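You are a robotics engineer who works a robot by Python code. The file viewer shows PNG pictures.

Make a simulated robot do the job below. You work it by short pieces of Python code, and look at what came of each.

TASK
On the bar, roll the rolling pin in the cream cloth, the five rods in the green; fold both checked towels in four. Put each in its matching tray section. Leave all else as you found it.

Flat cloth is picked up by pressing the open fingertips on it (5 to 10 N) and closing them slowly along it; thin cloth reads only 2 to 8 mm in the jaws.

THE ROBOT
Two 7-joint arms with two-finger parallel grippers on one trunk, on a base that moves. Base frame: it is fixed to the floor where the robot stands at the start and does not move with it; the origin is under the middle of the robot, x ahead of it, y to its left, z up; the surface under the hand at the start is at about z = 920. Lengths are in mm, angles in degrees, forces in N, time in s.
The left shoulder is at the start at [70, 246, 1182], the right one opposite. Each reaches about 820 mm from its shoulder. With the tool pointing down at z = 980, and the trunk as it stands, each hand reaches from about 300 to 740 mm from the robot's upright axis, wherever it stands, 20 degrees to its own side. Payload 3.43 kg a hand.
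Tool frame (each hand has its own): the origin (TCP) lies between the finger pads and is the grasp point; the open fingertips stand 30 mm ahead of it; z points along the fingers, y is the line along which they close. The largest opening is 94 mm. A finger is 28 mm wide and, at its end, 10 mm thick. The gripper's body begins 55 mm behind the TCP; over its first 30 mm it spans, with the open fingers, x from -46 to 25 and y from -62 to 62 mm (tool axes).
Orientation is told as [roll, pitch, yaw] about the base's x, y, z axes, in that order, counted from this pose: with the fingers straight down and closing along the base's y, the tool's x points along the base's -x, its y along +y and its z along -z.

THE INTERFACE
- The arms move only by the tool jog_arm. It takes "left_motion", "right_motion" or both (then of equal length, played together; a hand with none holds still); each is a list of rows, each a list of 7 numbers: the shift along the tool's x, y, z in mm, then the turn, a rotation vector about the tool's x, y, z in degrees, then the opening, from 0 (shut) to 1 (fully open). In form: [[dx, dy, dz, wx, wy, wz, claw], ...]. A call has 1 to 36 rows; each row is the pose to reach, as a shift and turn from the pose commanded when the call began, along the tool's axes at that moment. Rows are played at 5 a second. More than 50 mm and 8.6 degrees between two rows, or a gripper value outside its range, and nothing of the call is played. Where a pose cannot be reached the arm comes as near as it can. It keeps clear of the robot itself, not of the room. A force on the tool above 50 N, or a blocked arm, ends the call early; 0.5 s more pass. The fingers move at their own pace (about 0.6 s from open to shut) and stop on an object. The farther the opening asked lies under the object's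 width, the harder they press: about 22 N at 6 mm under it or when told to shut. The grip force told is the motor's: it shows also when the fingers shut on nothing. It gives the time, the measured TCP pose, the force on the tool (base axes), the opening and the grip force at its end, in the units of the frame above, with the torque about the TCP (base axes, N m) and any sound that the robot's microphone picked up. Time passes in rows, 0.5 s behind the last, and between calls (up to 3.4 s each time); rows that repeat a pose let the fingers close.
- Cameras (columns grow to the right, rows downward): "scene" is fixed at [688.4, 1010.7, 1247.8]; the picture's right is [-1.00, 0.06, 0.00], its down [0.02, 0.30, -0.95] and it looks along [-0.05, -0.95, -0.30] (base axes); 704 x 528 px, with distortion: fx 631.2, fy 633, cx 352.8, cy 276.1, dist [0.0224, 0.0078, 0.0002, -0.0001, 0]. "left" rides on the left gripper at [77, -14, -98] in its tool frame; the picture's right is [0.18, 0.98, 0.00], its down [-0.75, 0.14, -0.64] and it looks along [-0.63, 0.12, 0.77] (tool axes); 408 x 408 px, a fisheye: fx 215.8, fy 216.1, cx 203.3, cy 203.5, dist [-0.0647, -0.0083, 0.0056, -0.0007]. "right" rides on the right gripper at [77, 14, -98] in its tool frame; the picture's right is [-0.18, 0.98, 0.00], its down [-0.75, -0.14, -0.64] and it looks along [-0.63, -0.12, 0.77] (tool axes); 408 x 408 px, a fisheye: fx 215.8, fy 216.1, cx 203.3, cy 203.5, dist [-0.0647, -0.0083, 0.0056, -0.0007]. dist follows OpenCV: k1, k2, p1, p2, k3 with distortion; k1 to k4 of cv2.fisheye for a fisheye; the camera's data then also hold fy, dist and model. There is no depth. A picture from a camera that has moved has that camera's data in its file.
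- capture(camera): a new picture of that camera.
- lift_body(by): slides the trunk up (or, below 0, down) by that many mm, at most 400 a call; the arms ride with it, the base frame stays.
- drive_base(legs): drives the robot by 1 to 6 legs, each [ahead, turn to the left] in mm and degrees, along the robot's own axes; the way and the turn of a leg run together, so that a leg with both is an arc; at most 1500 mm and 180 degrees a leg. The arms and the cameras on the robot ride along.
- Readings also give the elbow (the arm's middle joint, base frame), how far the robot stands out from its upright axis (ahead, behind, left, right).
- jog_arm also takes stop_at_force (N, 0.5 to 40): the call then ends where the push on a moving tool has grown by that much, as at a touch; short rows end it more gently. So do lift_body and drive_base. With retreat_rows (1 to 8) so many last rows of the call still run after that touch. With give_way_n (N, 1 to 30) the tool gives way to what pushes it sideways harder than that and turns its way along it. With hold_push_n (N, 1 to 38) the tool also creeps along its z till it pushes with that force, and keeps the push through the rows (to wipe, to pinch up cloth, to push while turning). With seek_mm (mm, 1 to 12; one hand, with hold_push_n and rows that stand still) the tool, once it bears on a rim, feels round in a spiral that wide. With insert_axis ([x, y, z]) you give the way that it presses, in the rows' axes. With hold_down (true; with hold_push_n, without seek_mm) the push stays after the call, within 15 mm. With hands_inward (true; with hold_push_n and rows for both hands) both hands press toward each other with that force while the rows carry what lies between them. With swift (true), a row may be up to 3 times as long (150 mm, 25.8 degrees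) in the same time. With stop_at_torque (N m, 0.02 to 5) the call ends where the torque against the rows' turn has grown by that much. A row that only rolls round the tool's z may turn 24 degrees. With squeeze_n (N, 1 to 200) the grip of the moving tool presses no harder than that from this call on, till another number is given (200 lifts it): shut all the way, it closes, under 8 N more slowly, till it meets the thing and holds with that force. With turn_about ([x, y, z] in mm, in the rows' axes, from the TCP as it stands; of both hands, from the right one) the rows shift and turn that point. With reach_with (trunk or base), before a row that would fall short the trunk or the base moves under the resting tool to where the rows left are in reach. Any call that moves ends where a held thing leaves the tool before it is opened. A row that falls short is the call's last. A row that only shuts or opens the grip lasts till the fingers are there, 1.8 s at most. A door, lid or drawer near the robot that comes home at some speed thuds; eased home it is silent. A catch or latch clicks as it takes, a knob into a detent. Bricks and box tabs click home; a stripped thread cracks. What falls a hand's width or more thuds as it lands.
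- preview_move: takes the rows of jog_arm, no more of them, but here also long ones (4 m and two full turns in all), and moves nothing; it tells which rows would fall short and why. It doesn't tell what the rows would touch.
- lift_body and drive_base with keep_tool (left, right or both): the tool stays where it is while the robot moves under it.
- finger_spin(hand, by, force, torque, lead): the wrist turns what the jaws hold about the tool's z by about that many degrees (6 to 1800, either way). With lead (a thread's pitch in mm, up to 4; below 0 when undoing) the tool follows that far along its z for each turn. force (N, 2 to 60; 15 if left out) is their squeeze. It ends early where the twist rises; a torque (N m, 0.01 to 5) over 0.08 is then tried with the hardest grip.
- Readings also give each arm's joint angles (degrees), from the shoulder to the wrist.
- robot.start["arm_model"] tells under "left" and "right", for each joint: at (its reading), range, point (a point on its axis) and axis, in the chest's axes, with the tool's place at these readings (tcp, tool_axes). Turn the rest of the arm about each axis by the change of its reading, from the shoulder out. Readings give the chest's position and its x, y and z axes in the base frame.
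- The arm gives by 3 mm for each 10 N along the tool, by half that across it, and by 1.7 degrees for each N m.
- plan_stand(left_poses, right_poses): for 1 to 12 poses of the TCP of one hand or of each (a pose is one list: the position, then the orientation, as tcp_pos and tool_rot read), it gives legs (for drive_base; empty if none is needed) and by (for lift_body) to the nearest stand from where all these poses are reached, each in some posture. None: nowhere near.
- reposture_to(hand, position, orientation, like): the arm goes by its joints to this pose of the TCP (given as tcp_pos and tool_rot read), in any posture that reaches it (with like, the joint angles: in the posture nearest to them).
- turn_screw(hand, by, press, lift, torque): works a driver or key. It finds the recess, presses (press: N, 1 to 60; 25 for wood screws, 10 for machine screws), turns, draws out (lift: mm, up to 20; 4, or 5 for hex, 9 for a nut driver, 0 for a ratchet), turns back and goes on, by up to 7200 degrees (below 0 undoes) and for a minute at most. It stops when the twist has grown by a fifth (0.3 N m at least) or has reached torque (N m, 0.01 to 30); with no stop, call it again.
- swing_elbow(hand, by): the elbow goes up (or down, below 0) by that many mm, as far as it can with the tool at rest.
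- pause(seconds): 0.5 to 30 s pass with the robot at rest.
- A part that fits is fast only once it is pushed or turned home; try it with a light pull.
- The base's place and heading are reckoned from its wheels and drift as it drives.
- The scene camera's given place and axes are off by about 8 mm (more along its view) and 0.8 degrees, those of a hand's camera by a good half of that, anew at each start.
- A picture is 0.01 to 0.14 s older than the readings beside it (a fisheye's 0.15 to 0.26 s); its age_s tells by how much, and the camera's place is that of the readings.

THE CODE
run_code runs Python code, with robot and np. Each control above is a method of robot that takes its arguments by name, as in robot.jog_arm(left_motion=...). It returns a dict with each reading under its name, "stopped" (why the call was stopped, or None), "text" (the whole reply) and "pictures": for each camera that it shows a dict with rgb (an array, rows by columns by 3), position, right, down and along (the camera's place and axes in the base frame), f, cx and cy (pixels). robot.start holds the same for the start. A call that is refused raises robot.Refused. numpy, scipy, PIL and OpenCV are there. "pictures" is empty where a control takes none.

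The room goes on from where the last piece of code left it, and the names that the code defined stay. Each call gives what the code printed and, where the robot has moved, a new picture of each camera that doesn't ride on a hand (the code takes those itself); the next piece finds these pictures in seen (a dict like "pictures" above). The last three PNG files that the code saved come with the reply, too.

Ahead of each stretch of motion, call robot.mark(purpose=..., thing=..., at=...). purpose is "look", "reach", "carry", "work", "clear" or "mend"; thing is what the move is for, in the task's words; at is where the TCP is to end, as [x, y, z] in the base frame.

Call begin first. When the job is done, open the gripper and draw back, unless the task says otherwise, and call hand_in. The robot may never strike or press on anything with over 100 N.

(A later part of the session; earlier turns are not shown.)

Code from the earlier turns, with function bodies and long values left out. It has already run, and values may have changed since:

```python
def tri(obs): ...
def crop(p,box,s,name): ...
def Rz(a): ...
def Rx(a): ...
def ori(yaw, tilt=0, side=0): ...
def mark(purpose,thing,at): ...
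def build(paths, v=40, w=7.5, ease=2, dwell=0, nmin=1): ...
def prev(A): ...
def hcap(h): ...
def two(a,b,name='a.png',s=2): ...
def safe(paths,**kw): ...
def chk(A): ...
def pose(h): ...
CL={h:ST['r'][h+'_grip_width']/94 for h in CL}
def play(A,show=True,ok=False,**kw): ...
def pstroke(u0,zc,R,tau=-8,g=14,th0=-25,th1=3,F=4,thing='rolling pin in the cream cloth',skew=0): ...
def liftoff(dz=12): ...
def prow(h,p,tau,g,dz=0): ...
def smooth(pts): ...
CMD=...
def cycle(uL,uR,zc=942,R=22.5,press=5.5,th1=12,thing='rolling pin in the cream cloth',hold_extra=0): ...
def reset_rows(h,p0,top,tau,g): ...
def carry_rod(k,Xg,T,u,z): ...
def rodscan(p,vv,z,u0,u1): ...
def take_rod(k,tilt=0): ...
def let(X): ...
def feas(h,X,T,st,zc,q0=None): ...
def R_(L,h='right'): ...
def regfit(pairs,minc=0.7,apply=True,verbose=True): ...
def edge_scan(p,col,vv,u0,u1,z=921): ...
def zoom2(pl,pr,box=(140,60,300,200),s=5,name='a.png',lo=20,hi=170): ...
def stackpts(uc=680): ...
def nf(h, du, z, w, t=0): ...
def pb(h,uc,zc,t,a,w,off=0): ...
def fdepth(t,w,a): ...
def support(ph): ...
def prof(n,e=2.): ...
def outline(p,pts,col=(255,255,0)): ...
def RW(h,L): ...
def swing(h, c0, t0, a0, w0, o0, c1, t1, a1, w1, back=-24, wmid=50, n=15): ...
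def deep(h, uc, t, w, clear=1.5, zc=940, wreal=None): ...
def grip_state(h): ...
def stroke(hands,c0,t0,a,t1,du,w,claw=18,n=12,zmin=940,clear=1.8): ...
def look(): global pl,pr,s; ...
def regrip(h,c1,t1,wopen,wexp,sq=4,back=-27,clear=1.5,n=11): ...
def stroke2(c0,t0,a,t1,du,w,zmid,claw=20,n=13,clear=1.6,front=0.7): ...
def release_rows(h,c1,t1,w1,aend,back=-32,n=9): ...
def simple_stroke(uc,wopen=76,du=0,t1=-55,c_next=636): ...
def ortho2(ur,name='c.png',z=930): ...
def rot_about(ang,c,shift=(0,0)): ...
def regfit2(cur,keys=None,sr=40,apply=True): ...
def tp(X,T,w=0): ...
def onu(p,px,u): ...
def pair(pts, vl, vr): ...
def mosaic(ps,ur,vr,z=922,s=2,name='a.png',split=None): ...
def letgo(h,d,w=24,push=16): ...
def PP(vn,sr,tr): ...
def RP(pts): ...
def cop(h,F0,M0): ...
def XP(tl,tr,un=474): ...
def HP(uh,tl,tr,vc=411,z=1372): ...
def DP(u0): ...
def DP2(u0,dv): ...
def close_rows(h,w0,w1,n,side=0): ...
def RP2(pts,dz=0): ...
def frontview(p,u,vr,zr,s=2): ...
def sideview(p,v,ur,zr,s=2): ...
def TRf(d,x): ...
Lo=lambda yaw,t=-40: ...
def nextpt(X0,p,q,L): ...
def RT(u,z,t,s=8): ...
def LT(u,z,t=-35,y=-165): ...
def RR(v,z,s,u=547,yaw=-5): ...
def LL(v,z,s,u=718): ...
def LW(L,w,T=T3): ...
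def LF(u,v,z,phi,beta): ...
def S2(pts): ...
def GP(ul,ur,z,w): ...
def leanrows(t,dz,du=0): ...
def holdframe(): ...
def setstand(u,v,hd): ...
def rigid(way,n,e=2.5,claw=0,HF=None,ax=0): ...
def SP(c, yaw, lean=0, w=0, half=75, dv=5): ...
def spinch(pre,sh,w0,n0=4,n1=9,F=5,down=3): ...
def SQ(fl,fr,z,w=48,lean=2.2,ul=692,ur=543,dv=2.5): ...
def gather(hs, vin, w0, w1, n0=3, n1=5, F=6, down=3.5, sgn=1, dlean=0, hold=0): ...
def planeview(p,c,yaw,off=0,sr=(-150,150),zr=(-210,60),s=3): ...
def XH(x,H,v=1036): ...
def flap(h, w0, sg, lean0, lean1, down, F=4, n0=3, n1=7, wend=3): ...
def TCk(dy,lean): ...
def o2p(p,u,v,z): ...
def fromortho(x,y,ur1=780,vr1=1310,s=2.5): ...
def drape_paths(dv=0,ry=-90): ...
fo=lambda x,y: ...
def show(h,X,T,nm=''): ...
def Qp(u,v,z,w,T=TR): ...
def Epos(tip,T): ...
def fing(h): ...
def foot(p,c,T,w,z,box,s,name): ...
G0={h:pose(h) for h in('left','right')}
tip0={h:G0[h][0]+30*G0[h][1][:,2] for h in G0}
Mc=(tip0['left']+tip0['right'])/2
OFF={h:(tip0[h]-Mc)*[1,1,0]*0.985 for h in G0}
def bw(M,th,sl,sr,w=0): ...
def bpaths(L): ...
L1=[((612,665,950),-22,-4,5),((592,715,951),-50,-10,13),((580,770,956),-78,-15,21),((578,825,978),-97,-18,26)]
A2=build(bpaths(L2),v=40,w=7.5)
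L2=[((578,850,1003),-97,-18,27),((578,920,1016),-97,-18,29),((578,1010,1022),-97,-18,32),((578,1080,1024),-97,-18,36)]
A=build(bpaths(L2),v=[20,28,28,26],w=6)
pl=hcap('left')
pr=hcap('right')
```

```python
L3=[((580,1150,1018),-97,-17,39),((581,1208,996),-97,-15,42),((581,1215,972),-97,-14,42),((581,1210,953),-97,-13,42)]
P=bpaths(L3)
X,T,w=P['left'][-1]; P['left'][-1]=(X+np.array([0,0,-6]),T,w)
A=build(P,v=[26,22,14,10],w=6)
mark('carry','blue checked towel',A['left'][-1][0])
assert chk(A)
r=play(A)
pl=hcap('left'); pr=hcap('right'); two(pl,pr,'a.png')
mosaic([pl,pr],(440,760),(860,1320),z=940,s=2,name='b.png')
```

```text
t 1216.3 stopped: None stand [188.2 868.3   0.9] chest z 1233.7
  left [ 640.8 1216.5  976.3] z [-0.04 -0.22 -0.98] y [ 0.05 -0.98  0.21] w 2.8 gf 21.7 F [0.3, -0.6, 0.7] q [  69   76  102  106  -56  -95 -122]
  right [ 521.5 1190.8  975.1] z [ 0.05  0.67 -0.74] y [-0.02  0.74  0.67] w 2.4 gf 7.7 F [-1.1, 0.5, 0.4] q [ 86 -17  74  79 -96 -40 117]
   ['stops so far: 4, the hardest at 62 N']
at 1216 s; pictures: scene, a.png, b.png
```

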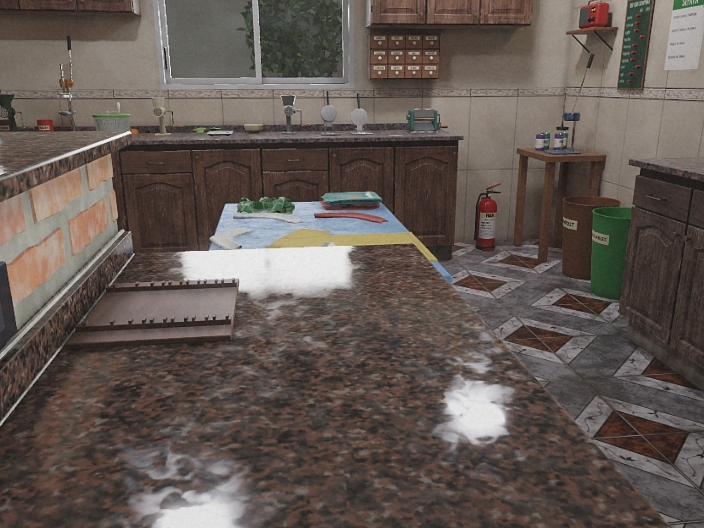

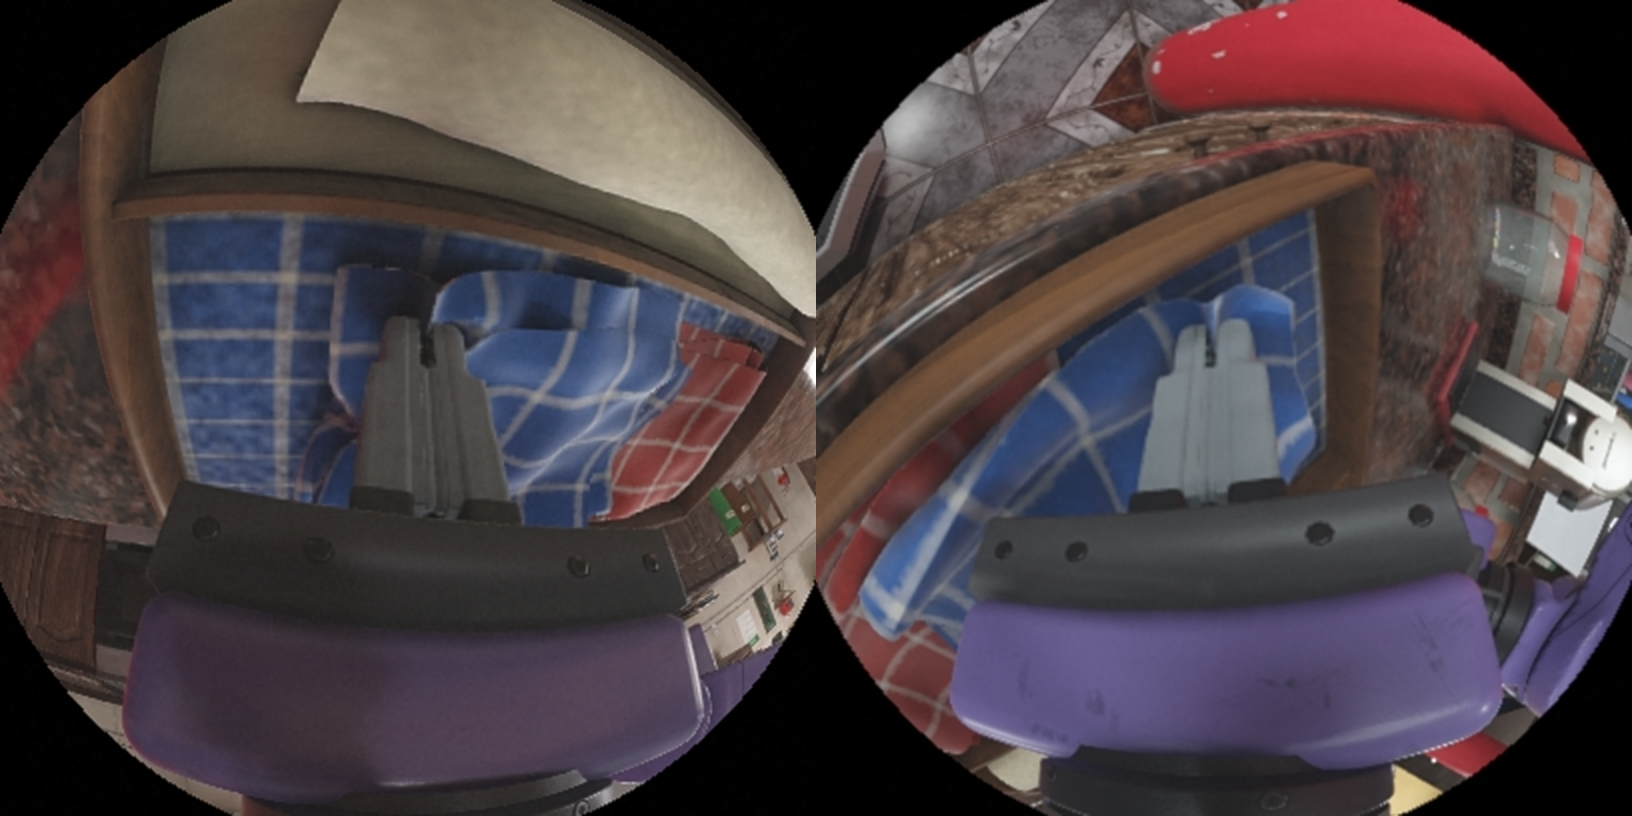

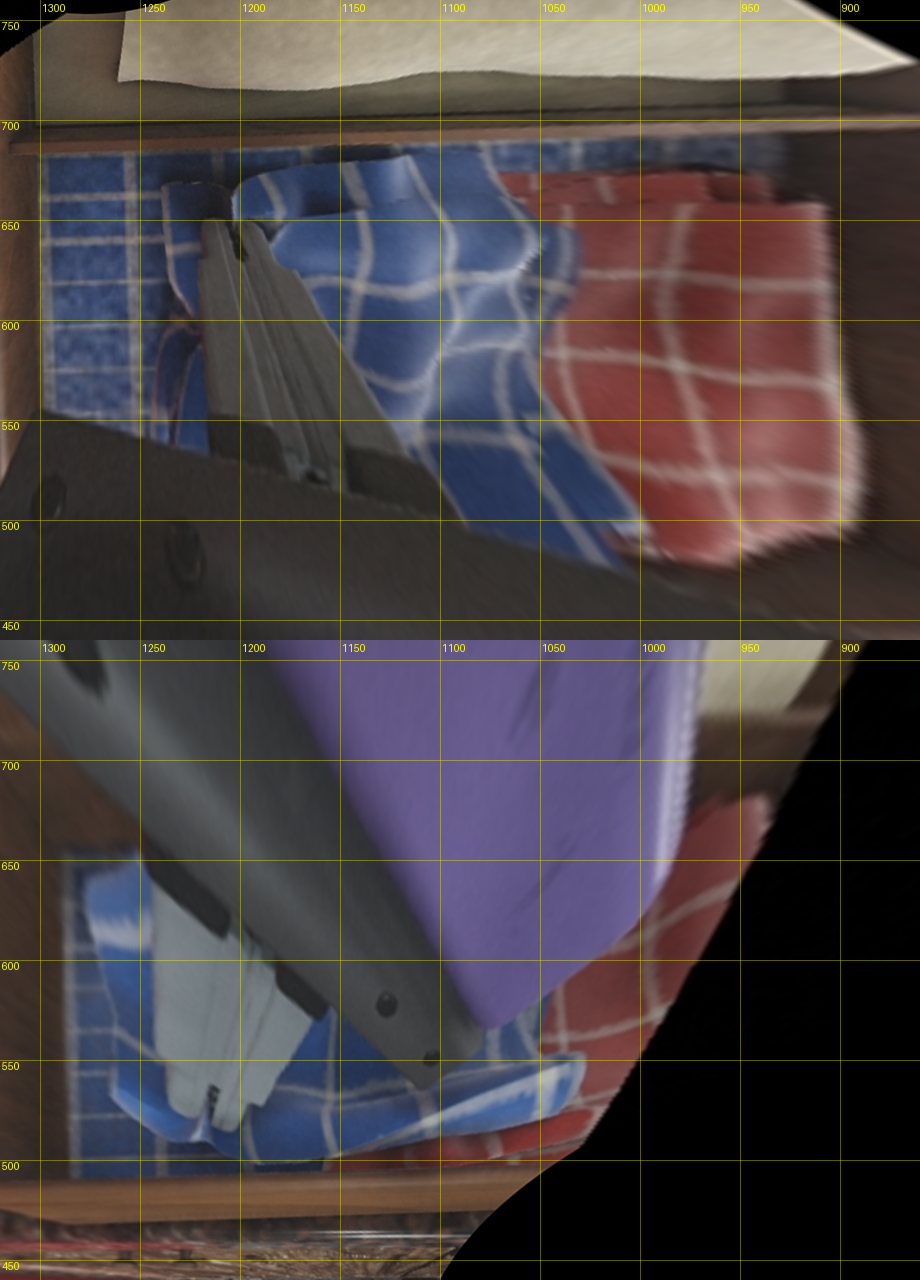

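```python
XL,TLc=pose('left'); XR,TRc=pose('right'); tl=XL+30*TLc[:,2]; tr=XR+30*TRc[:,2]; print(tl,tr)
TL1=Rx(6)@TLc
paths={'left':[tp(tl+[0,0,-9],TLc,0),tp(tl+[0,20,-10],TL1,44),tp(tl+[0,22,15],TL1,46),tp((650,1240,1080),Rx(4)@TLc,50)],
       'right':[tp(tr+[0,0,-1],TRc,0),tp(tr+[0,10,8],TRc,32),tp(tr+[2,0,35],TRc,34),tp((560,1060,1090),ori(0,0,20),50)]}
mark('clear','blue checked towel',paths['left'][-1][0])
A=build(paths,v=[5,5,14,32],w=6,ease=1); print(len(A['left']))
assert chk(A)
r=play(A)
pl=hcap('left'); pr=hcap('right'); two(pl,pr,'a.png')
mosaic([pl,pr],(440,760),(860,1320),z=940,s=2,name='b.png')
```

```text
[ 639.69 1209.99  947.03] [ 522.96 1210.86  952.83]
14
t 1219.6 stopped: None stand [188.2 868.3   0.9] chest z 1232.3
  left [ 651.  1244.3 1109.5] z [-0.03 -0.14 -0.99] y [ 0.05 -0.99  0.14] w 50.2 gf 0.1 F [0.8, -1.6, -0.2] q [  86   76  105  103  -38 -123 -107]
  right [ 560.1 1049.2 1118.6] z [-0.    0.35 -0.94] y [0.01 0.94 0.35] w 48.4 gf 0.0 F [-0.9, 0.3, -0.2] q [106   2  87  94 -53 -78 114]
   ['stops so far: 4, the hardest at 62 N']
at 1220 s; pictures: scene, a.png, b.png
```

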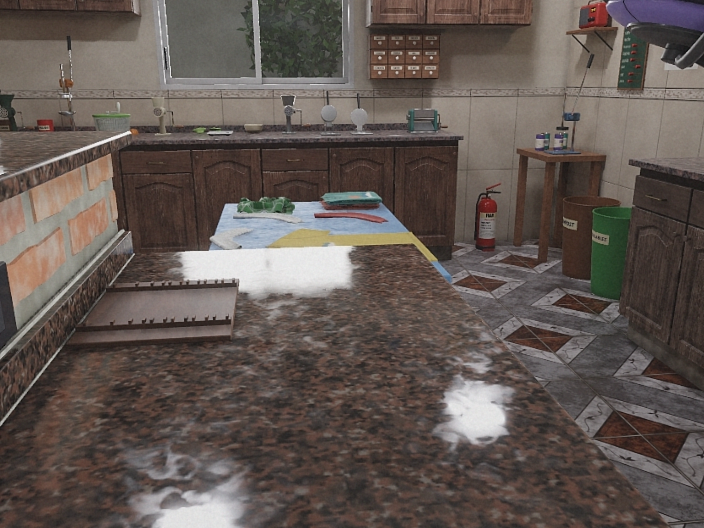

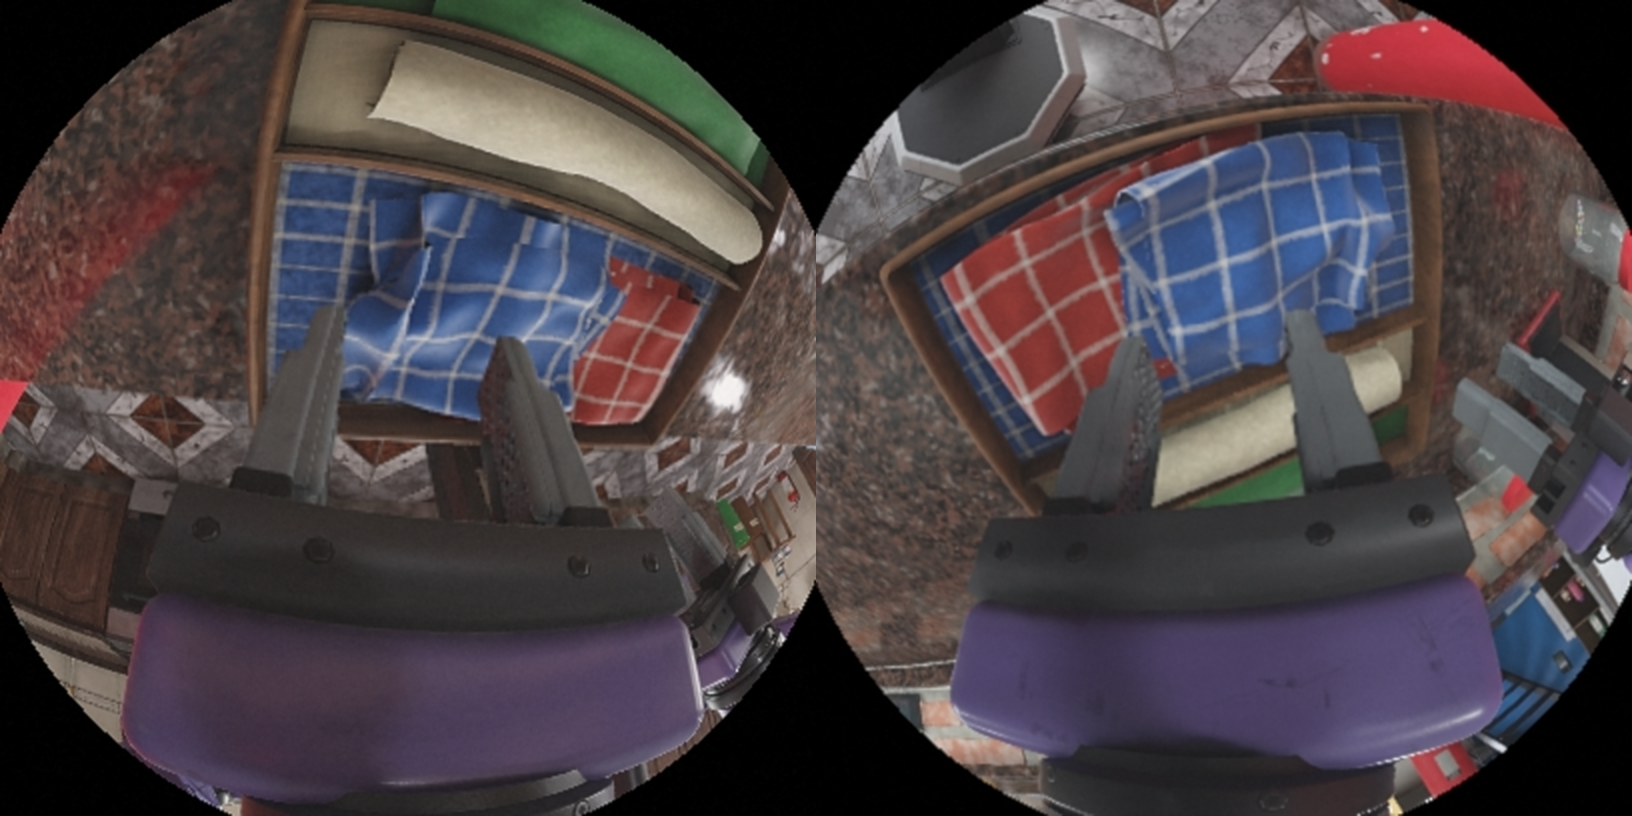

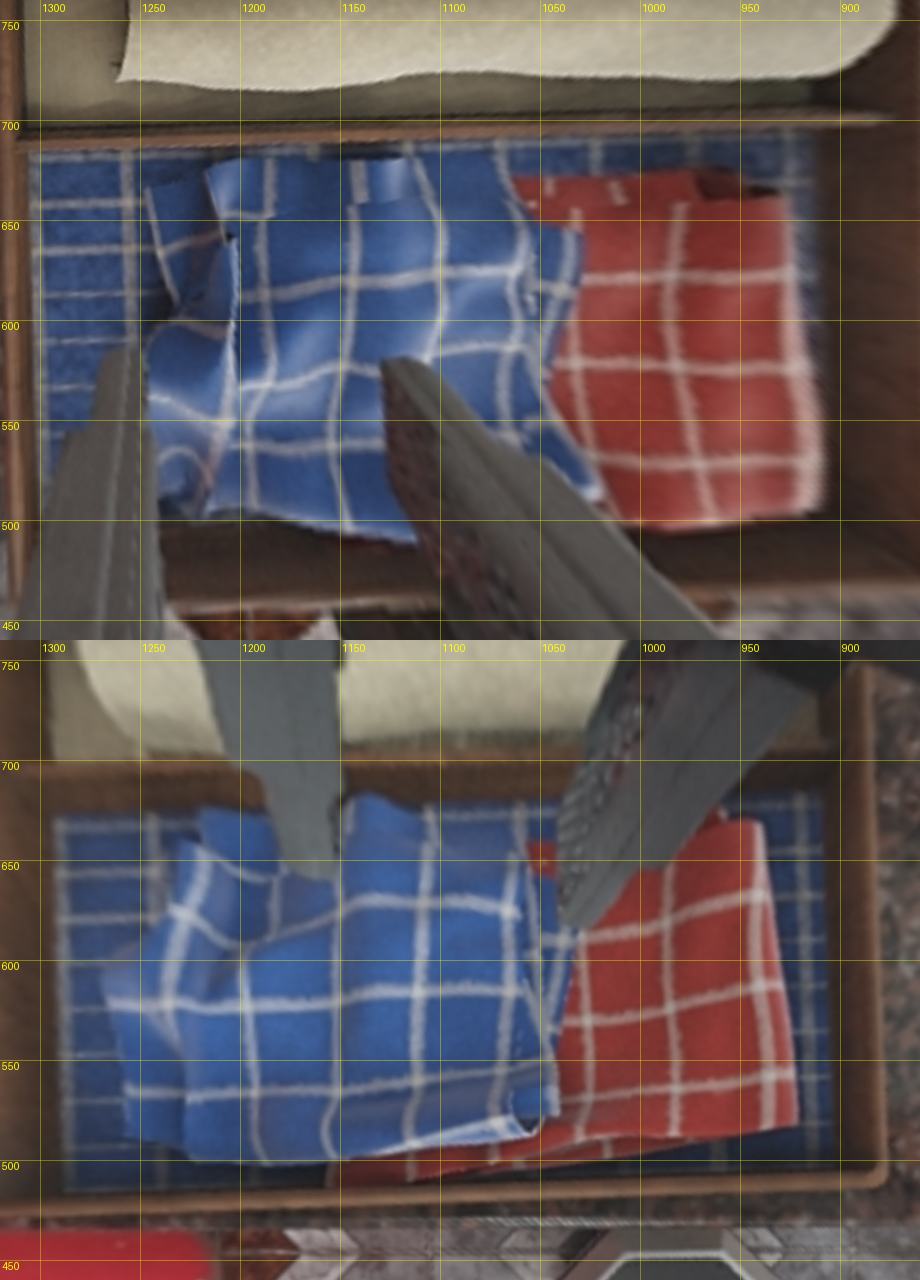

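```python
crop(pl,(155,80,365,230),6,'a.png'); crop(pr,(125,50,305,215),7,'b.png')
FL1,FR1=pl,pr
```

```text
at 1220 s; pictures: a.png, b.png
```

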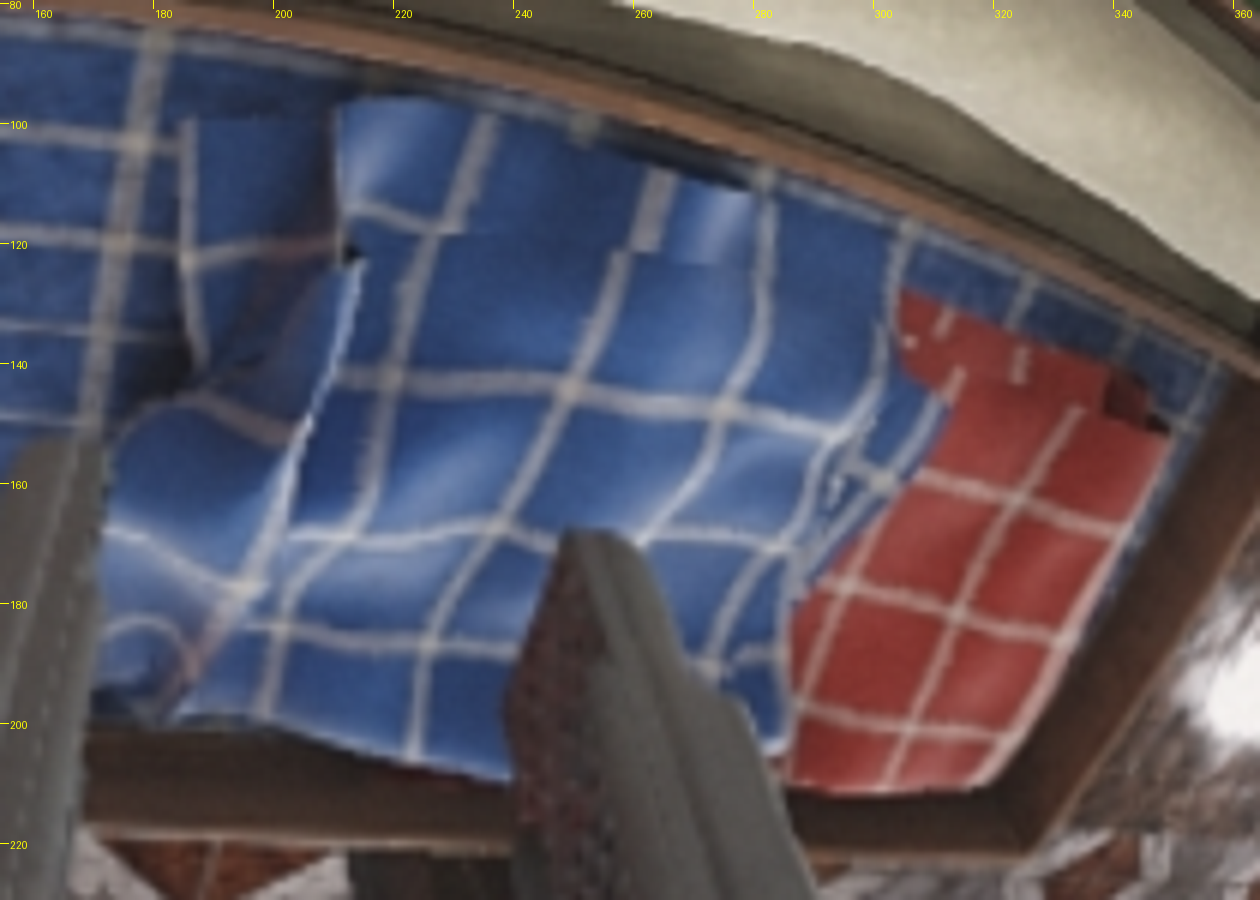

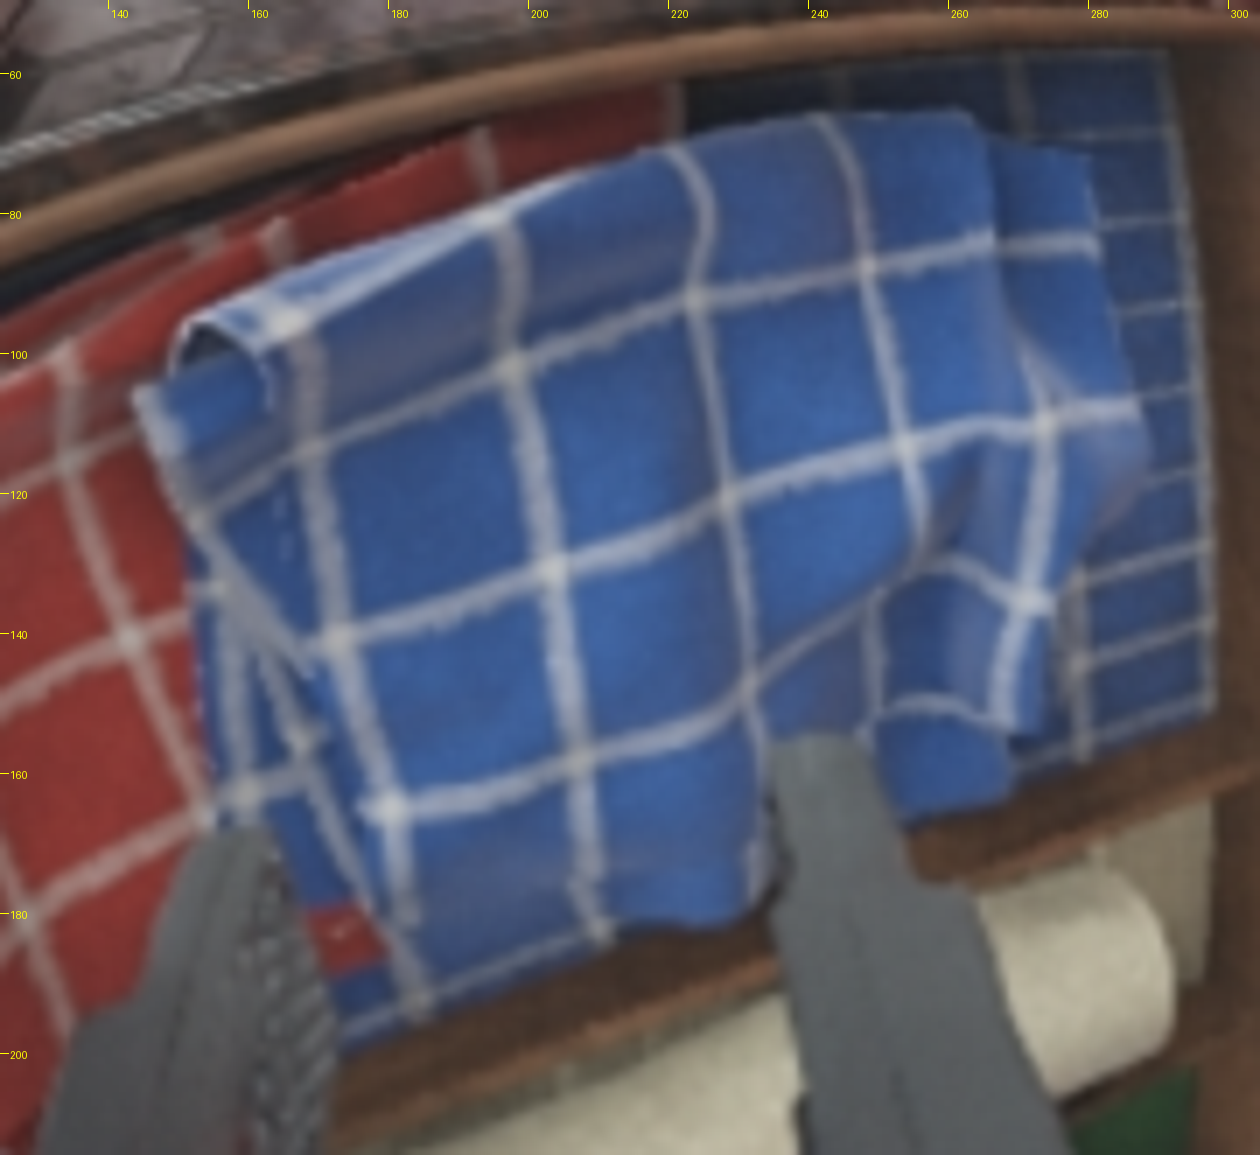

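```python
for nm,a,b in [('L3 hem ridge',(210.5,97.5),(268.5,163)),('L3 c3',(212,114),(267,153)),('r1c3',(208,142),(271.5,135.5)),('r1c2',(201,168.5),(274,110)),('r1c1',(192,183),(266.5,84)),
  ('r2c3',(220,143),(249,135)),('r2c2',(213,168.5),(254,113)),('r2c1',(201.5,184.5),(248.5,87.5)),('r3c3',(250,144),(231.5,147.5)),('r3c2',(237.5,167),(228.5,120.5)),('r3c1',(226,187),(224,92.5)),
  ('r4c3',(275.5,147.5),(207.5,158.5)),('r4c2',(262,169),(203.5,130.5)),('r5c3',(293,151.5),(180.5,165)),('r5c2',(283,170),(173,140.5)),('r5c1',(273,191),(168.5,114)),('edge c2',(172,167.5),(287,107.5))]:
    X,e=tri([(pl,*a),(pr,*b)]); print(nm,X.round(0),np.round(np.abs(e).max(),1))
```

```text
L3 hem ridge [ 675. 1218.  941.] 0.2
L3 c3 [ 653. 1212.  944.] 1.2
r1c3 [ 617. 1212.  958.] 2.5
r1c2 [ 575. 1214.  962.] 4.0
r1c1 [ 535. 1216.  946.] 3.6
r2c3 [ 612. 1186.  937.] 0.6
r2c2 [ 574. 1190.  950.] 0.8
r2c1 [ 534. 1195.  937.] 0.1
r3c3 [ 622. 1147.  946.] 0.7
r3c2 [ 579. 1150.  942.] 0.4
r3c1 [ 535. 1153.  938.] 0.0
r4c3 [ 627. 1106.  947.] 0.7
r4c2 [ 583. 1110.  944.] 0.6
r5c3 [ 625. 1066.  940.] 0.4
r5c2 [ 586. 1065.  938.] 0.5
r5c1 [ 544. 1068.  944.] 0.2
edge c2 [ 573. 1249.  958.] 0.9
at 1220 s; pictures: none, as the robot has not moved
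```

```python
TS=ori(-180,0,0)
paths={'left':[tp((590,1218,1000),ori(-179,0,-3),42),tp((572,1213,968),TS,42),tp((572,1213,936),TS,42)],
       'right':[tp((560,930,1115),ori(0,0,10),55),tp((560,870,1120),ori(0,0,5),60),tp((560,850,1120),ori(0,0,3),60)]}
mark('work','blue checked towel',paths['left'][-1][0])
r=safe(paths,v=[32,20,9],w=6,ease=1)
assert r
pl=hcap('left'); crop(pl,(80,80,380,280),4,'a.png')
print(fing('left'))
```

```text
t 1222.6 stopped: None stand [188.2 868.3   0.9] chest z 1232.7
  left [ 571.4 1211.5  968.3] z [-0.   -0.01 -1.  ] y [-0.   -1.    0.01] w 42.0 gf 0.0 F [-0.2, -2.7, 4.0] q [  73   85   94  126  -69  -96 -111]
  right [ 560.1  848.1 1151. ] z [-0.    0.05 -1.  ] y [-0.    1.    0.05] w 60.4 gf 0.0 F [-0.8, 0.1, -0.2] q [118  30  82 116 -34 -99 115]
   ['stops so far: 4, the hardest at 62 N']
[array([ 571.4, 1242.2,  938. ]), array([ 571.4, 1232.2,  938.1]), array([ 571.4, 1190.2,  938.5]), array([ 571.4, 1180.2,  938.6])]
at 1223 s; pictures: scene, a.png
```

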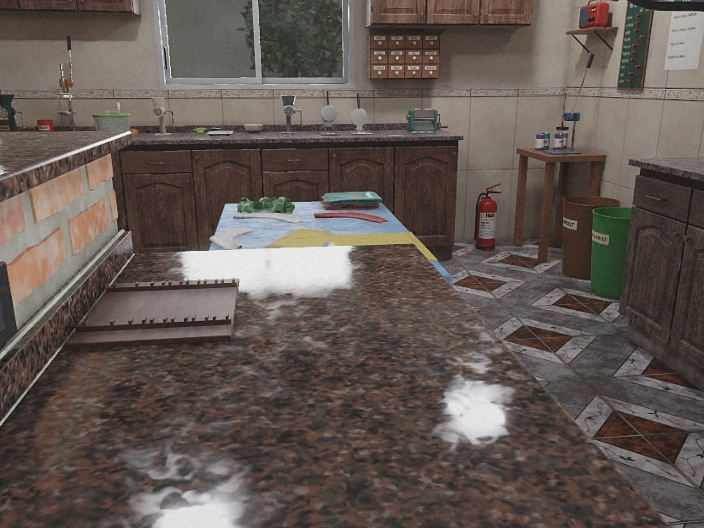

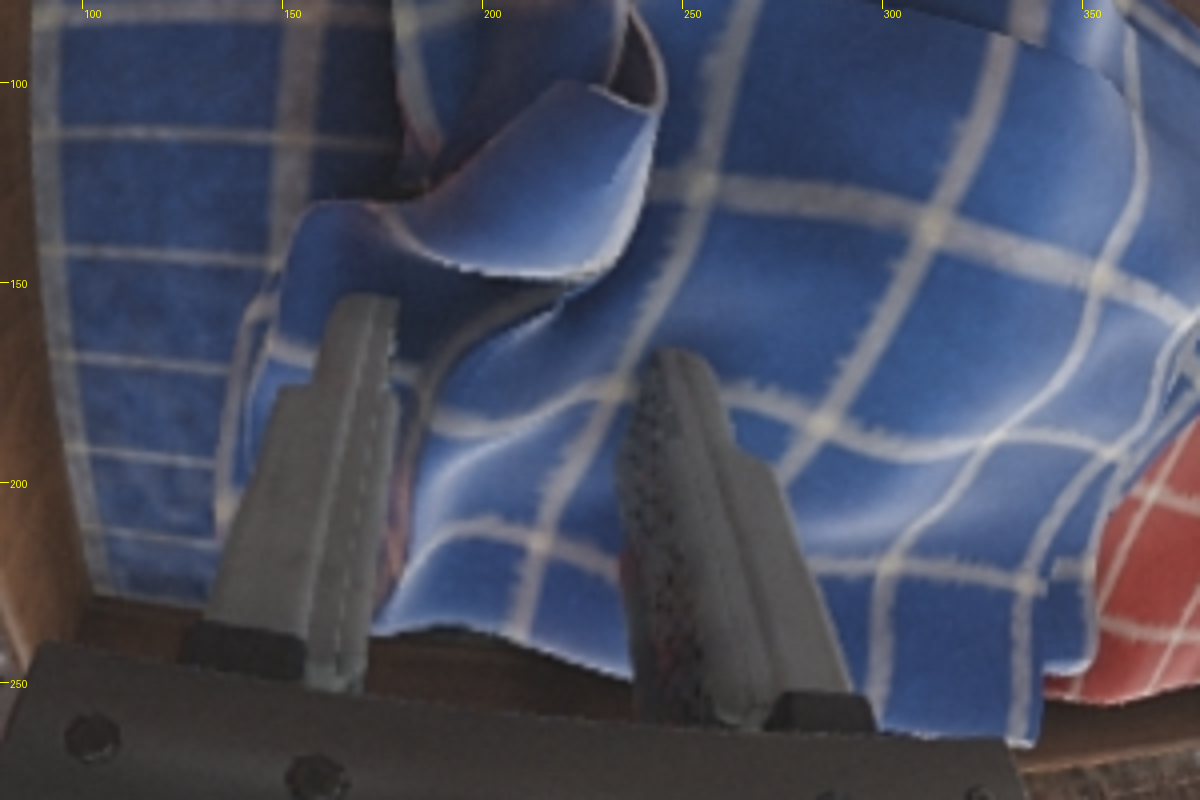

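```python
X,T=pose('left'); T2=Rx(3.5)@TS
rear=np.array([571.5,1190.2,934.0]); rows=[]
for w in (42,42,42,47,52,57,62,67,72,72):
    rows.append((rear-T2[:,1]*w/2-30*T2[:,2]+np.array([0,0,-1.0-(w-42)*0.06]),T2,w/94))
r=play({'left':rows},hold_push_n=4)
CMD['left']=None; CL['left']=72/94
print(fing('left'))
pl=hcap('left'); crop(pl,(80,80,380,280),4,'a.png')
```

```text
t 1225.2 stopped: None stand [188.3 868.2   0.9] chest z 1232.7
  left [ 571.5 1223.   964.5] z [-0.    0.05 -1.  ] y [-0.   -1.   -0.05] w 72.2 gf 0.5 F [0.0, -1.4, 2.0] q [  74   85   93  126  -72  -98 -109]
  right [ 560.6  848.8 1151.2] z [-0.    0.05 -1.  ] y [-0.    1.    0.05] w 60.4 gf 0.0 F [-0.8, 0.0, -0.3] q [118  30  82 116 -34 -99 115]
   ['stops so far: 4, the hardest at 62 N']
[array([ 571.5, 1270.6,  937. ]), array([ 571.5, 1260.6,  936.5]), array([ 571.4, 1188.5,  932.6]), array([ 571.4, 1178.6,  932.1])]
at 1225 s; pictures: scene, a.png
```

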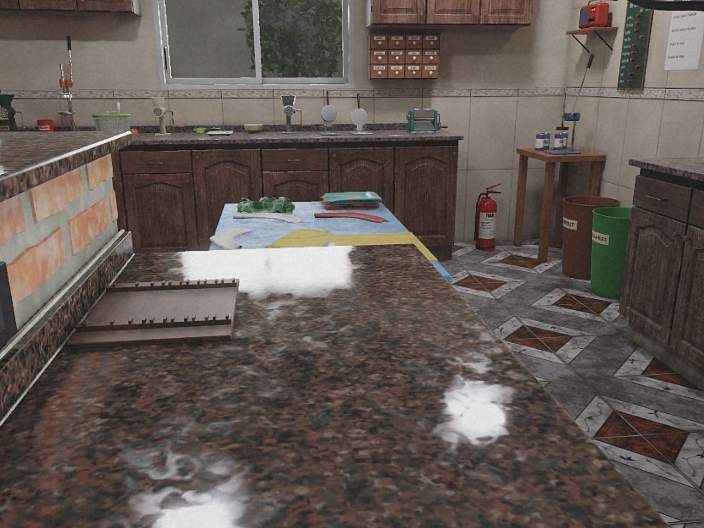

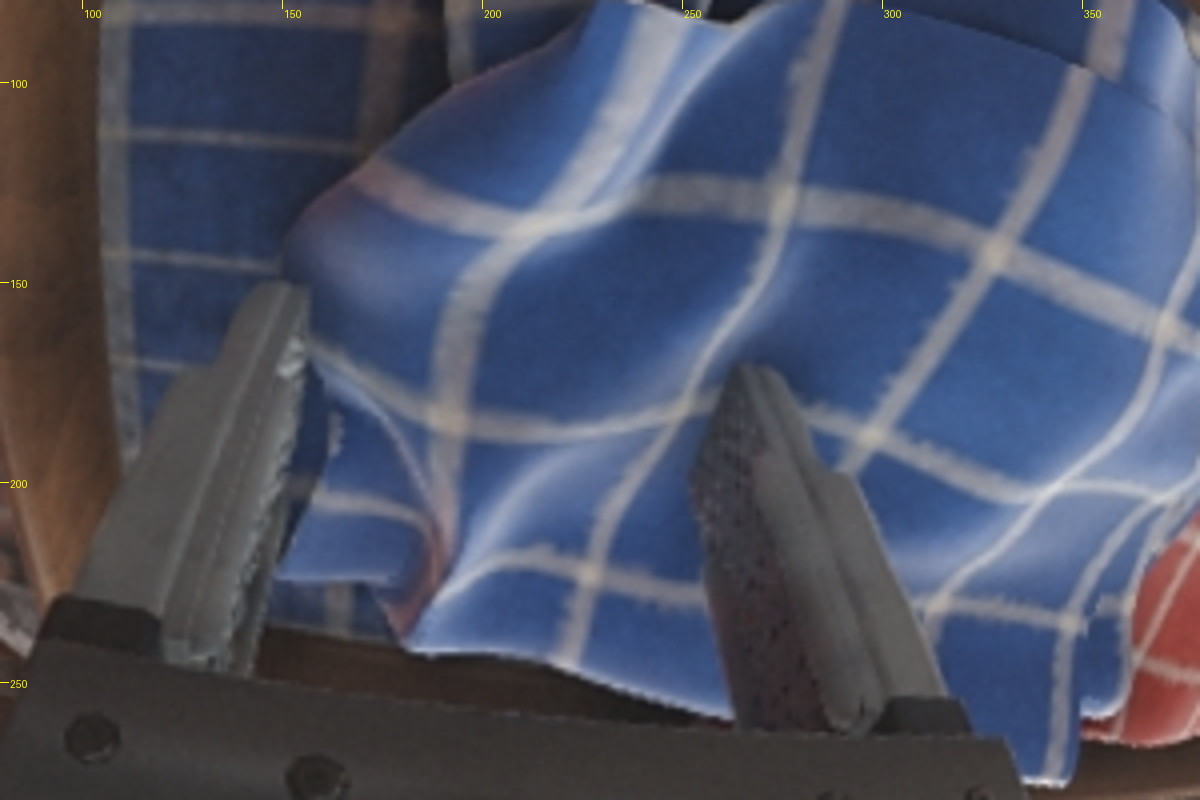

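```python
mark('clear','blue checked towel',tp((590,1200,1075),TS)[0])
r=safe({'left':[tp((571.5,1227,960),Rx(3)@TS,74),tp((600,1200,1075),TS,80)]},v=[14,32],ease=1)
assert r
pl=hcap('left'); pr=hcap('right'); two(pl,pr,'a.png'); crop(pl,(130,60,350,230),6,'b.png')
mosaic([pl,pr],(440,760),(860,1320),z=940,s=2,name='c.png')
```

```text
t 1227.3 stopped: None stand [188.2 868.3   0.9] chest z 1232.7
  left [ 600.1 1200.2 1104.8] z [-0.  0. -1.] y [-0. -1. -0.] w 81.0 gf 0.0 F [-0.1, -1.4, -0.3] q [  91   79  100  121  -41 -123  -96]
  right [ 560.7  849.  1151.1] z [-0.    0.05 -1.  ] y [-0.    1.    0.05] w 60.4 gf 0.0 F [-0.7, 0.5, -0.3] q [118  30  82 116 -34 -99 115]
   ['stops so far: 4, the hardest at 62 N']
at 1227 s; pictures: scene, a.png, b.png, c.png
```

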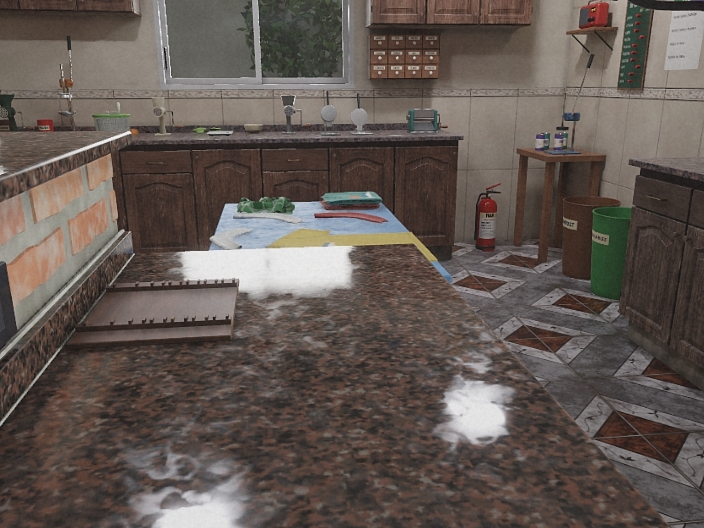

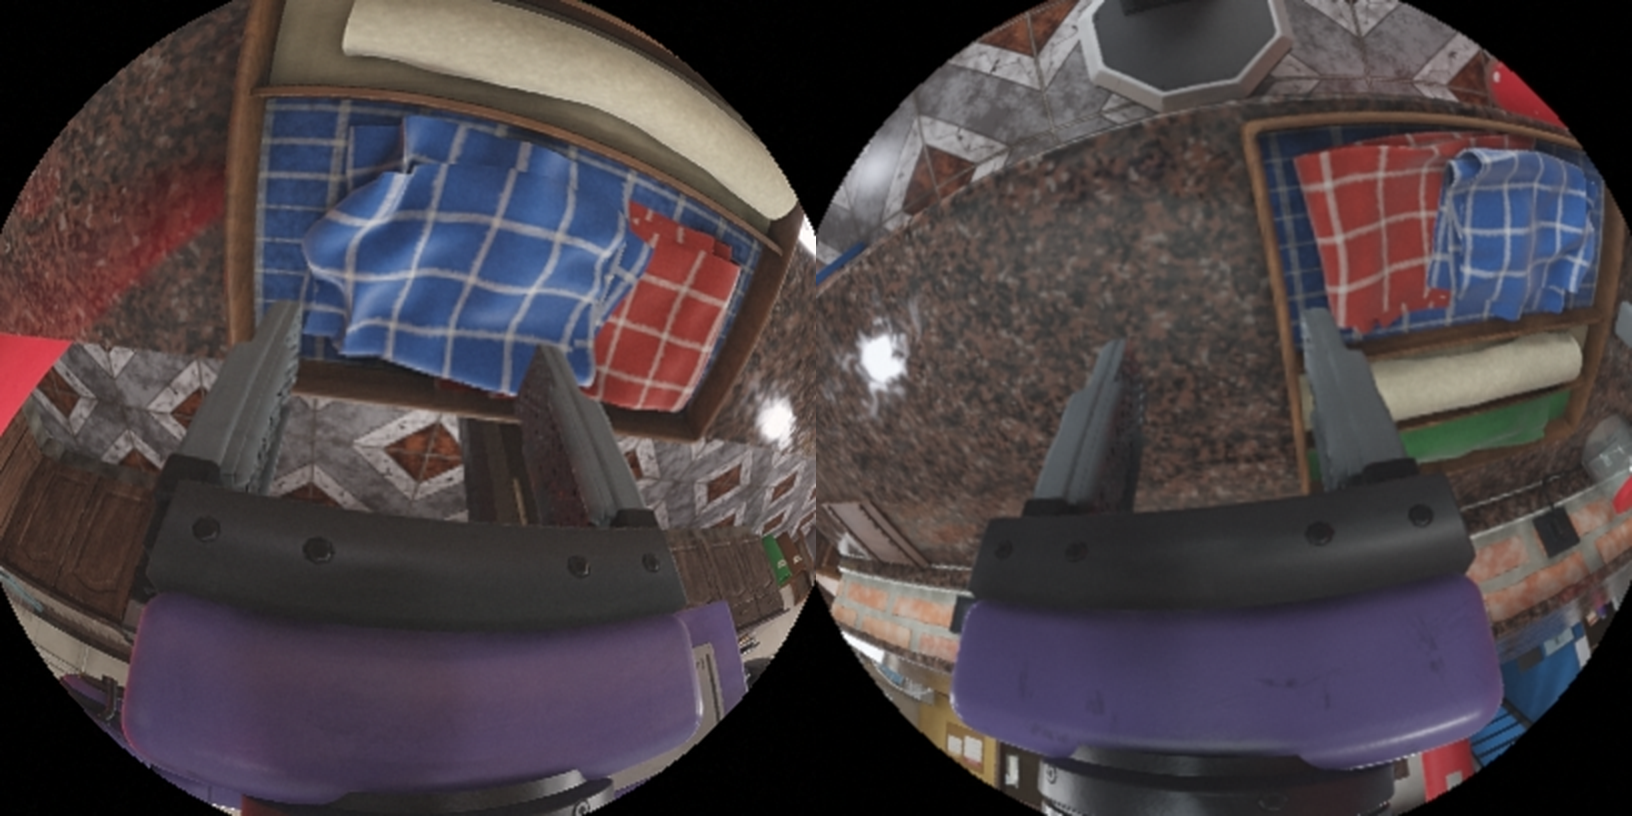

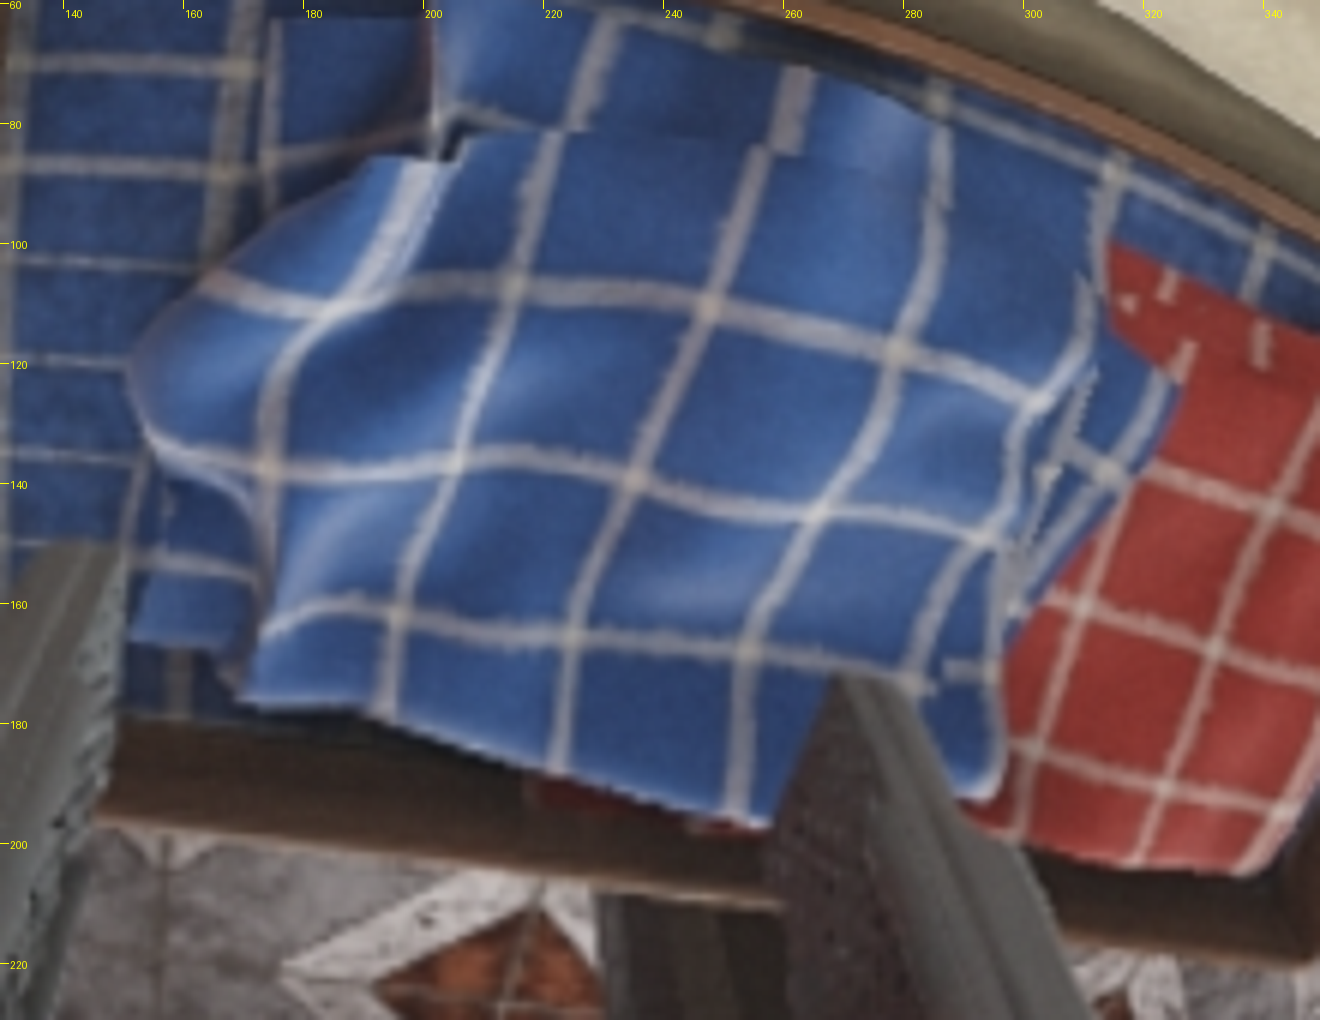

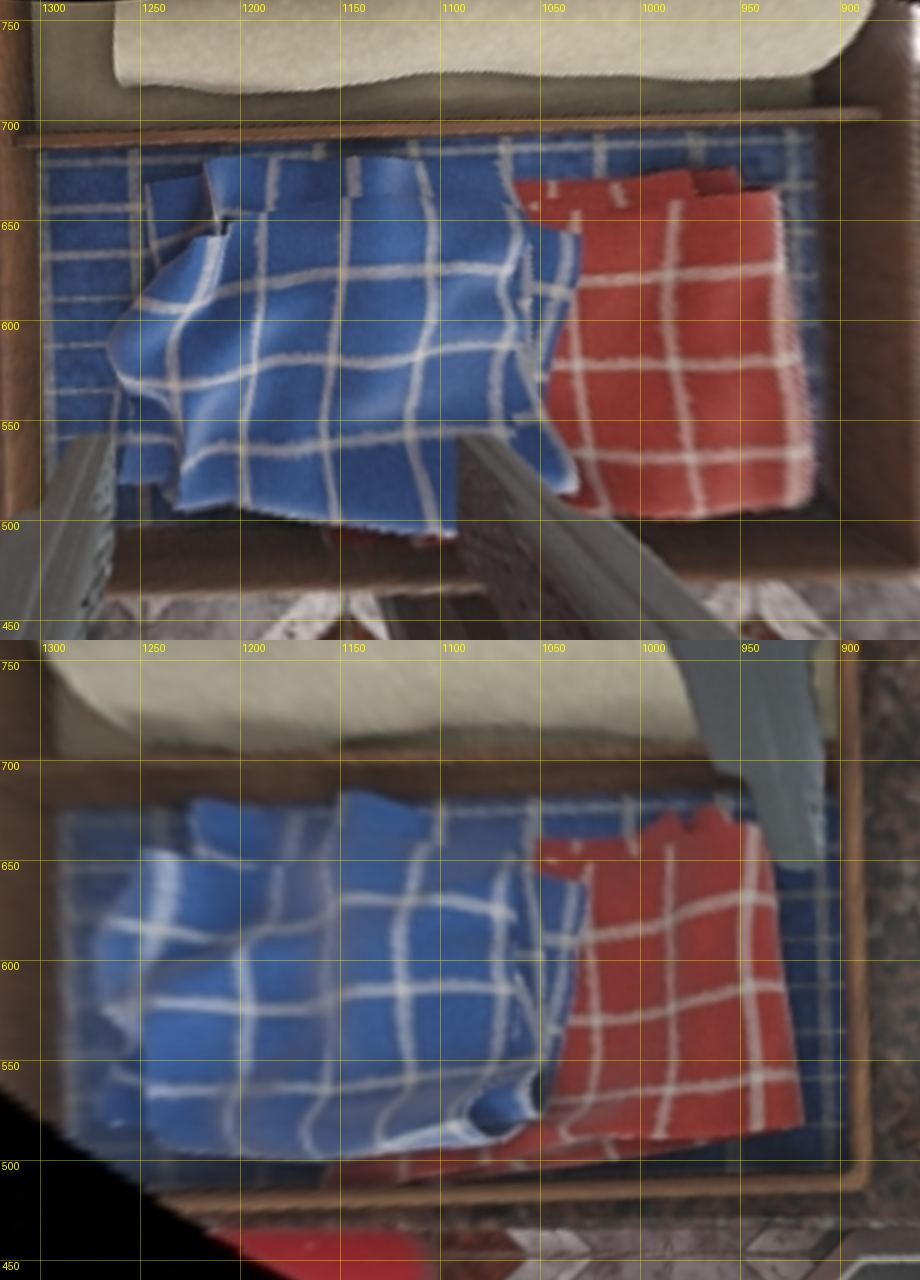

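```python
mark('clear','blue checked towel',tp((545,1130,1140),ori(-120,0,0))[0])
paths={'left':[tp((560,1170,1140),ori(-115,12,-8),94)],'right':[tp((545,870,1140),ori(0,12,8),94)]}
A=build(paths,v=30,w=7.5,ease=1); t=prev(A); print(t)
if t.strip()=='every row is in reach':
    mark('clear','blue checked towel',A['left'][-1][0])
    r=play(A)
    pl=hcap('left'); pr=hcap('right'); two(pl,pr,'a.png')
    mosaic([pl,pr],(440,920),(860,1340),z=945,s=2,name='b.png')
```

```text
every row is in reach
t 1229.7 stopped: None stand [188.2 868.3   0.9] chest z 1231.7
  left [ 565.8 1174.5 1168.6] z [-0.21 -0.14 -0.97] y [ 0.9  -0.42 -0.13] w 93.0 gf 0.0 F [1.6, -1.2, 0.6] q [ 109   76   90  117  -11 -137  -17]
  right [ 550.9  866.  1169.6] z [-0.2   0.14 -0.97] y [0.02 0.99 0.13] w 92.4 gf 0.1 F [-0.5, 0.3, -0.5] q [ 116   29   85  110  -23 -101  112]
   ['stops so far: 4, the hardest at 62 N']
at 1230 s; pictures: scene, a.png, b.png
```

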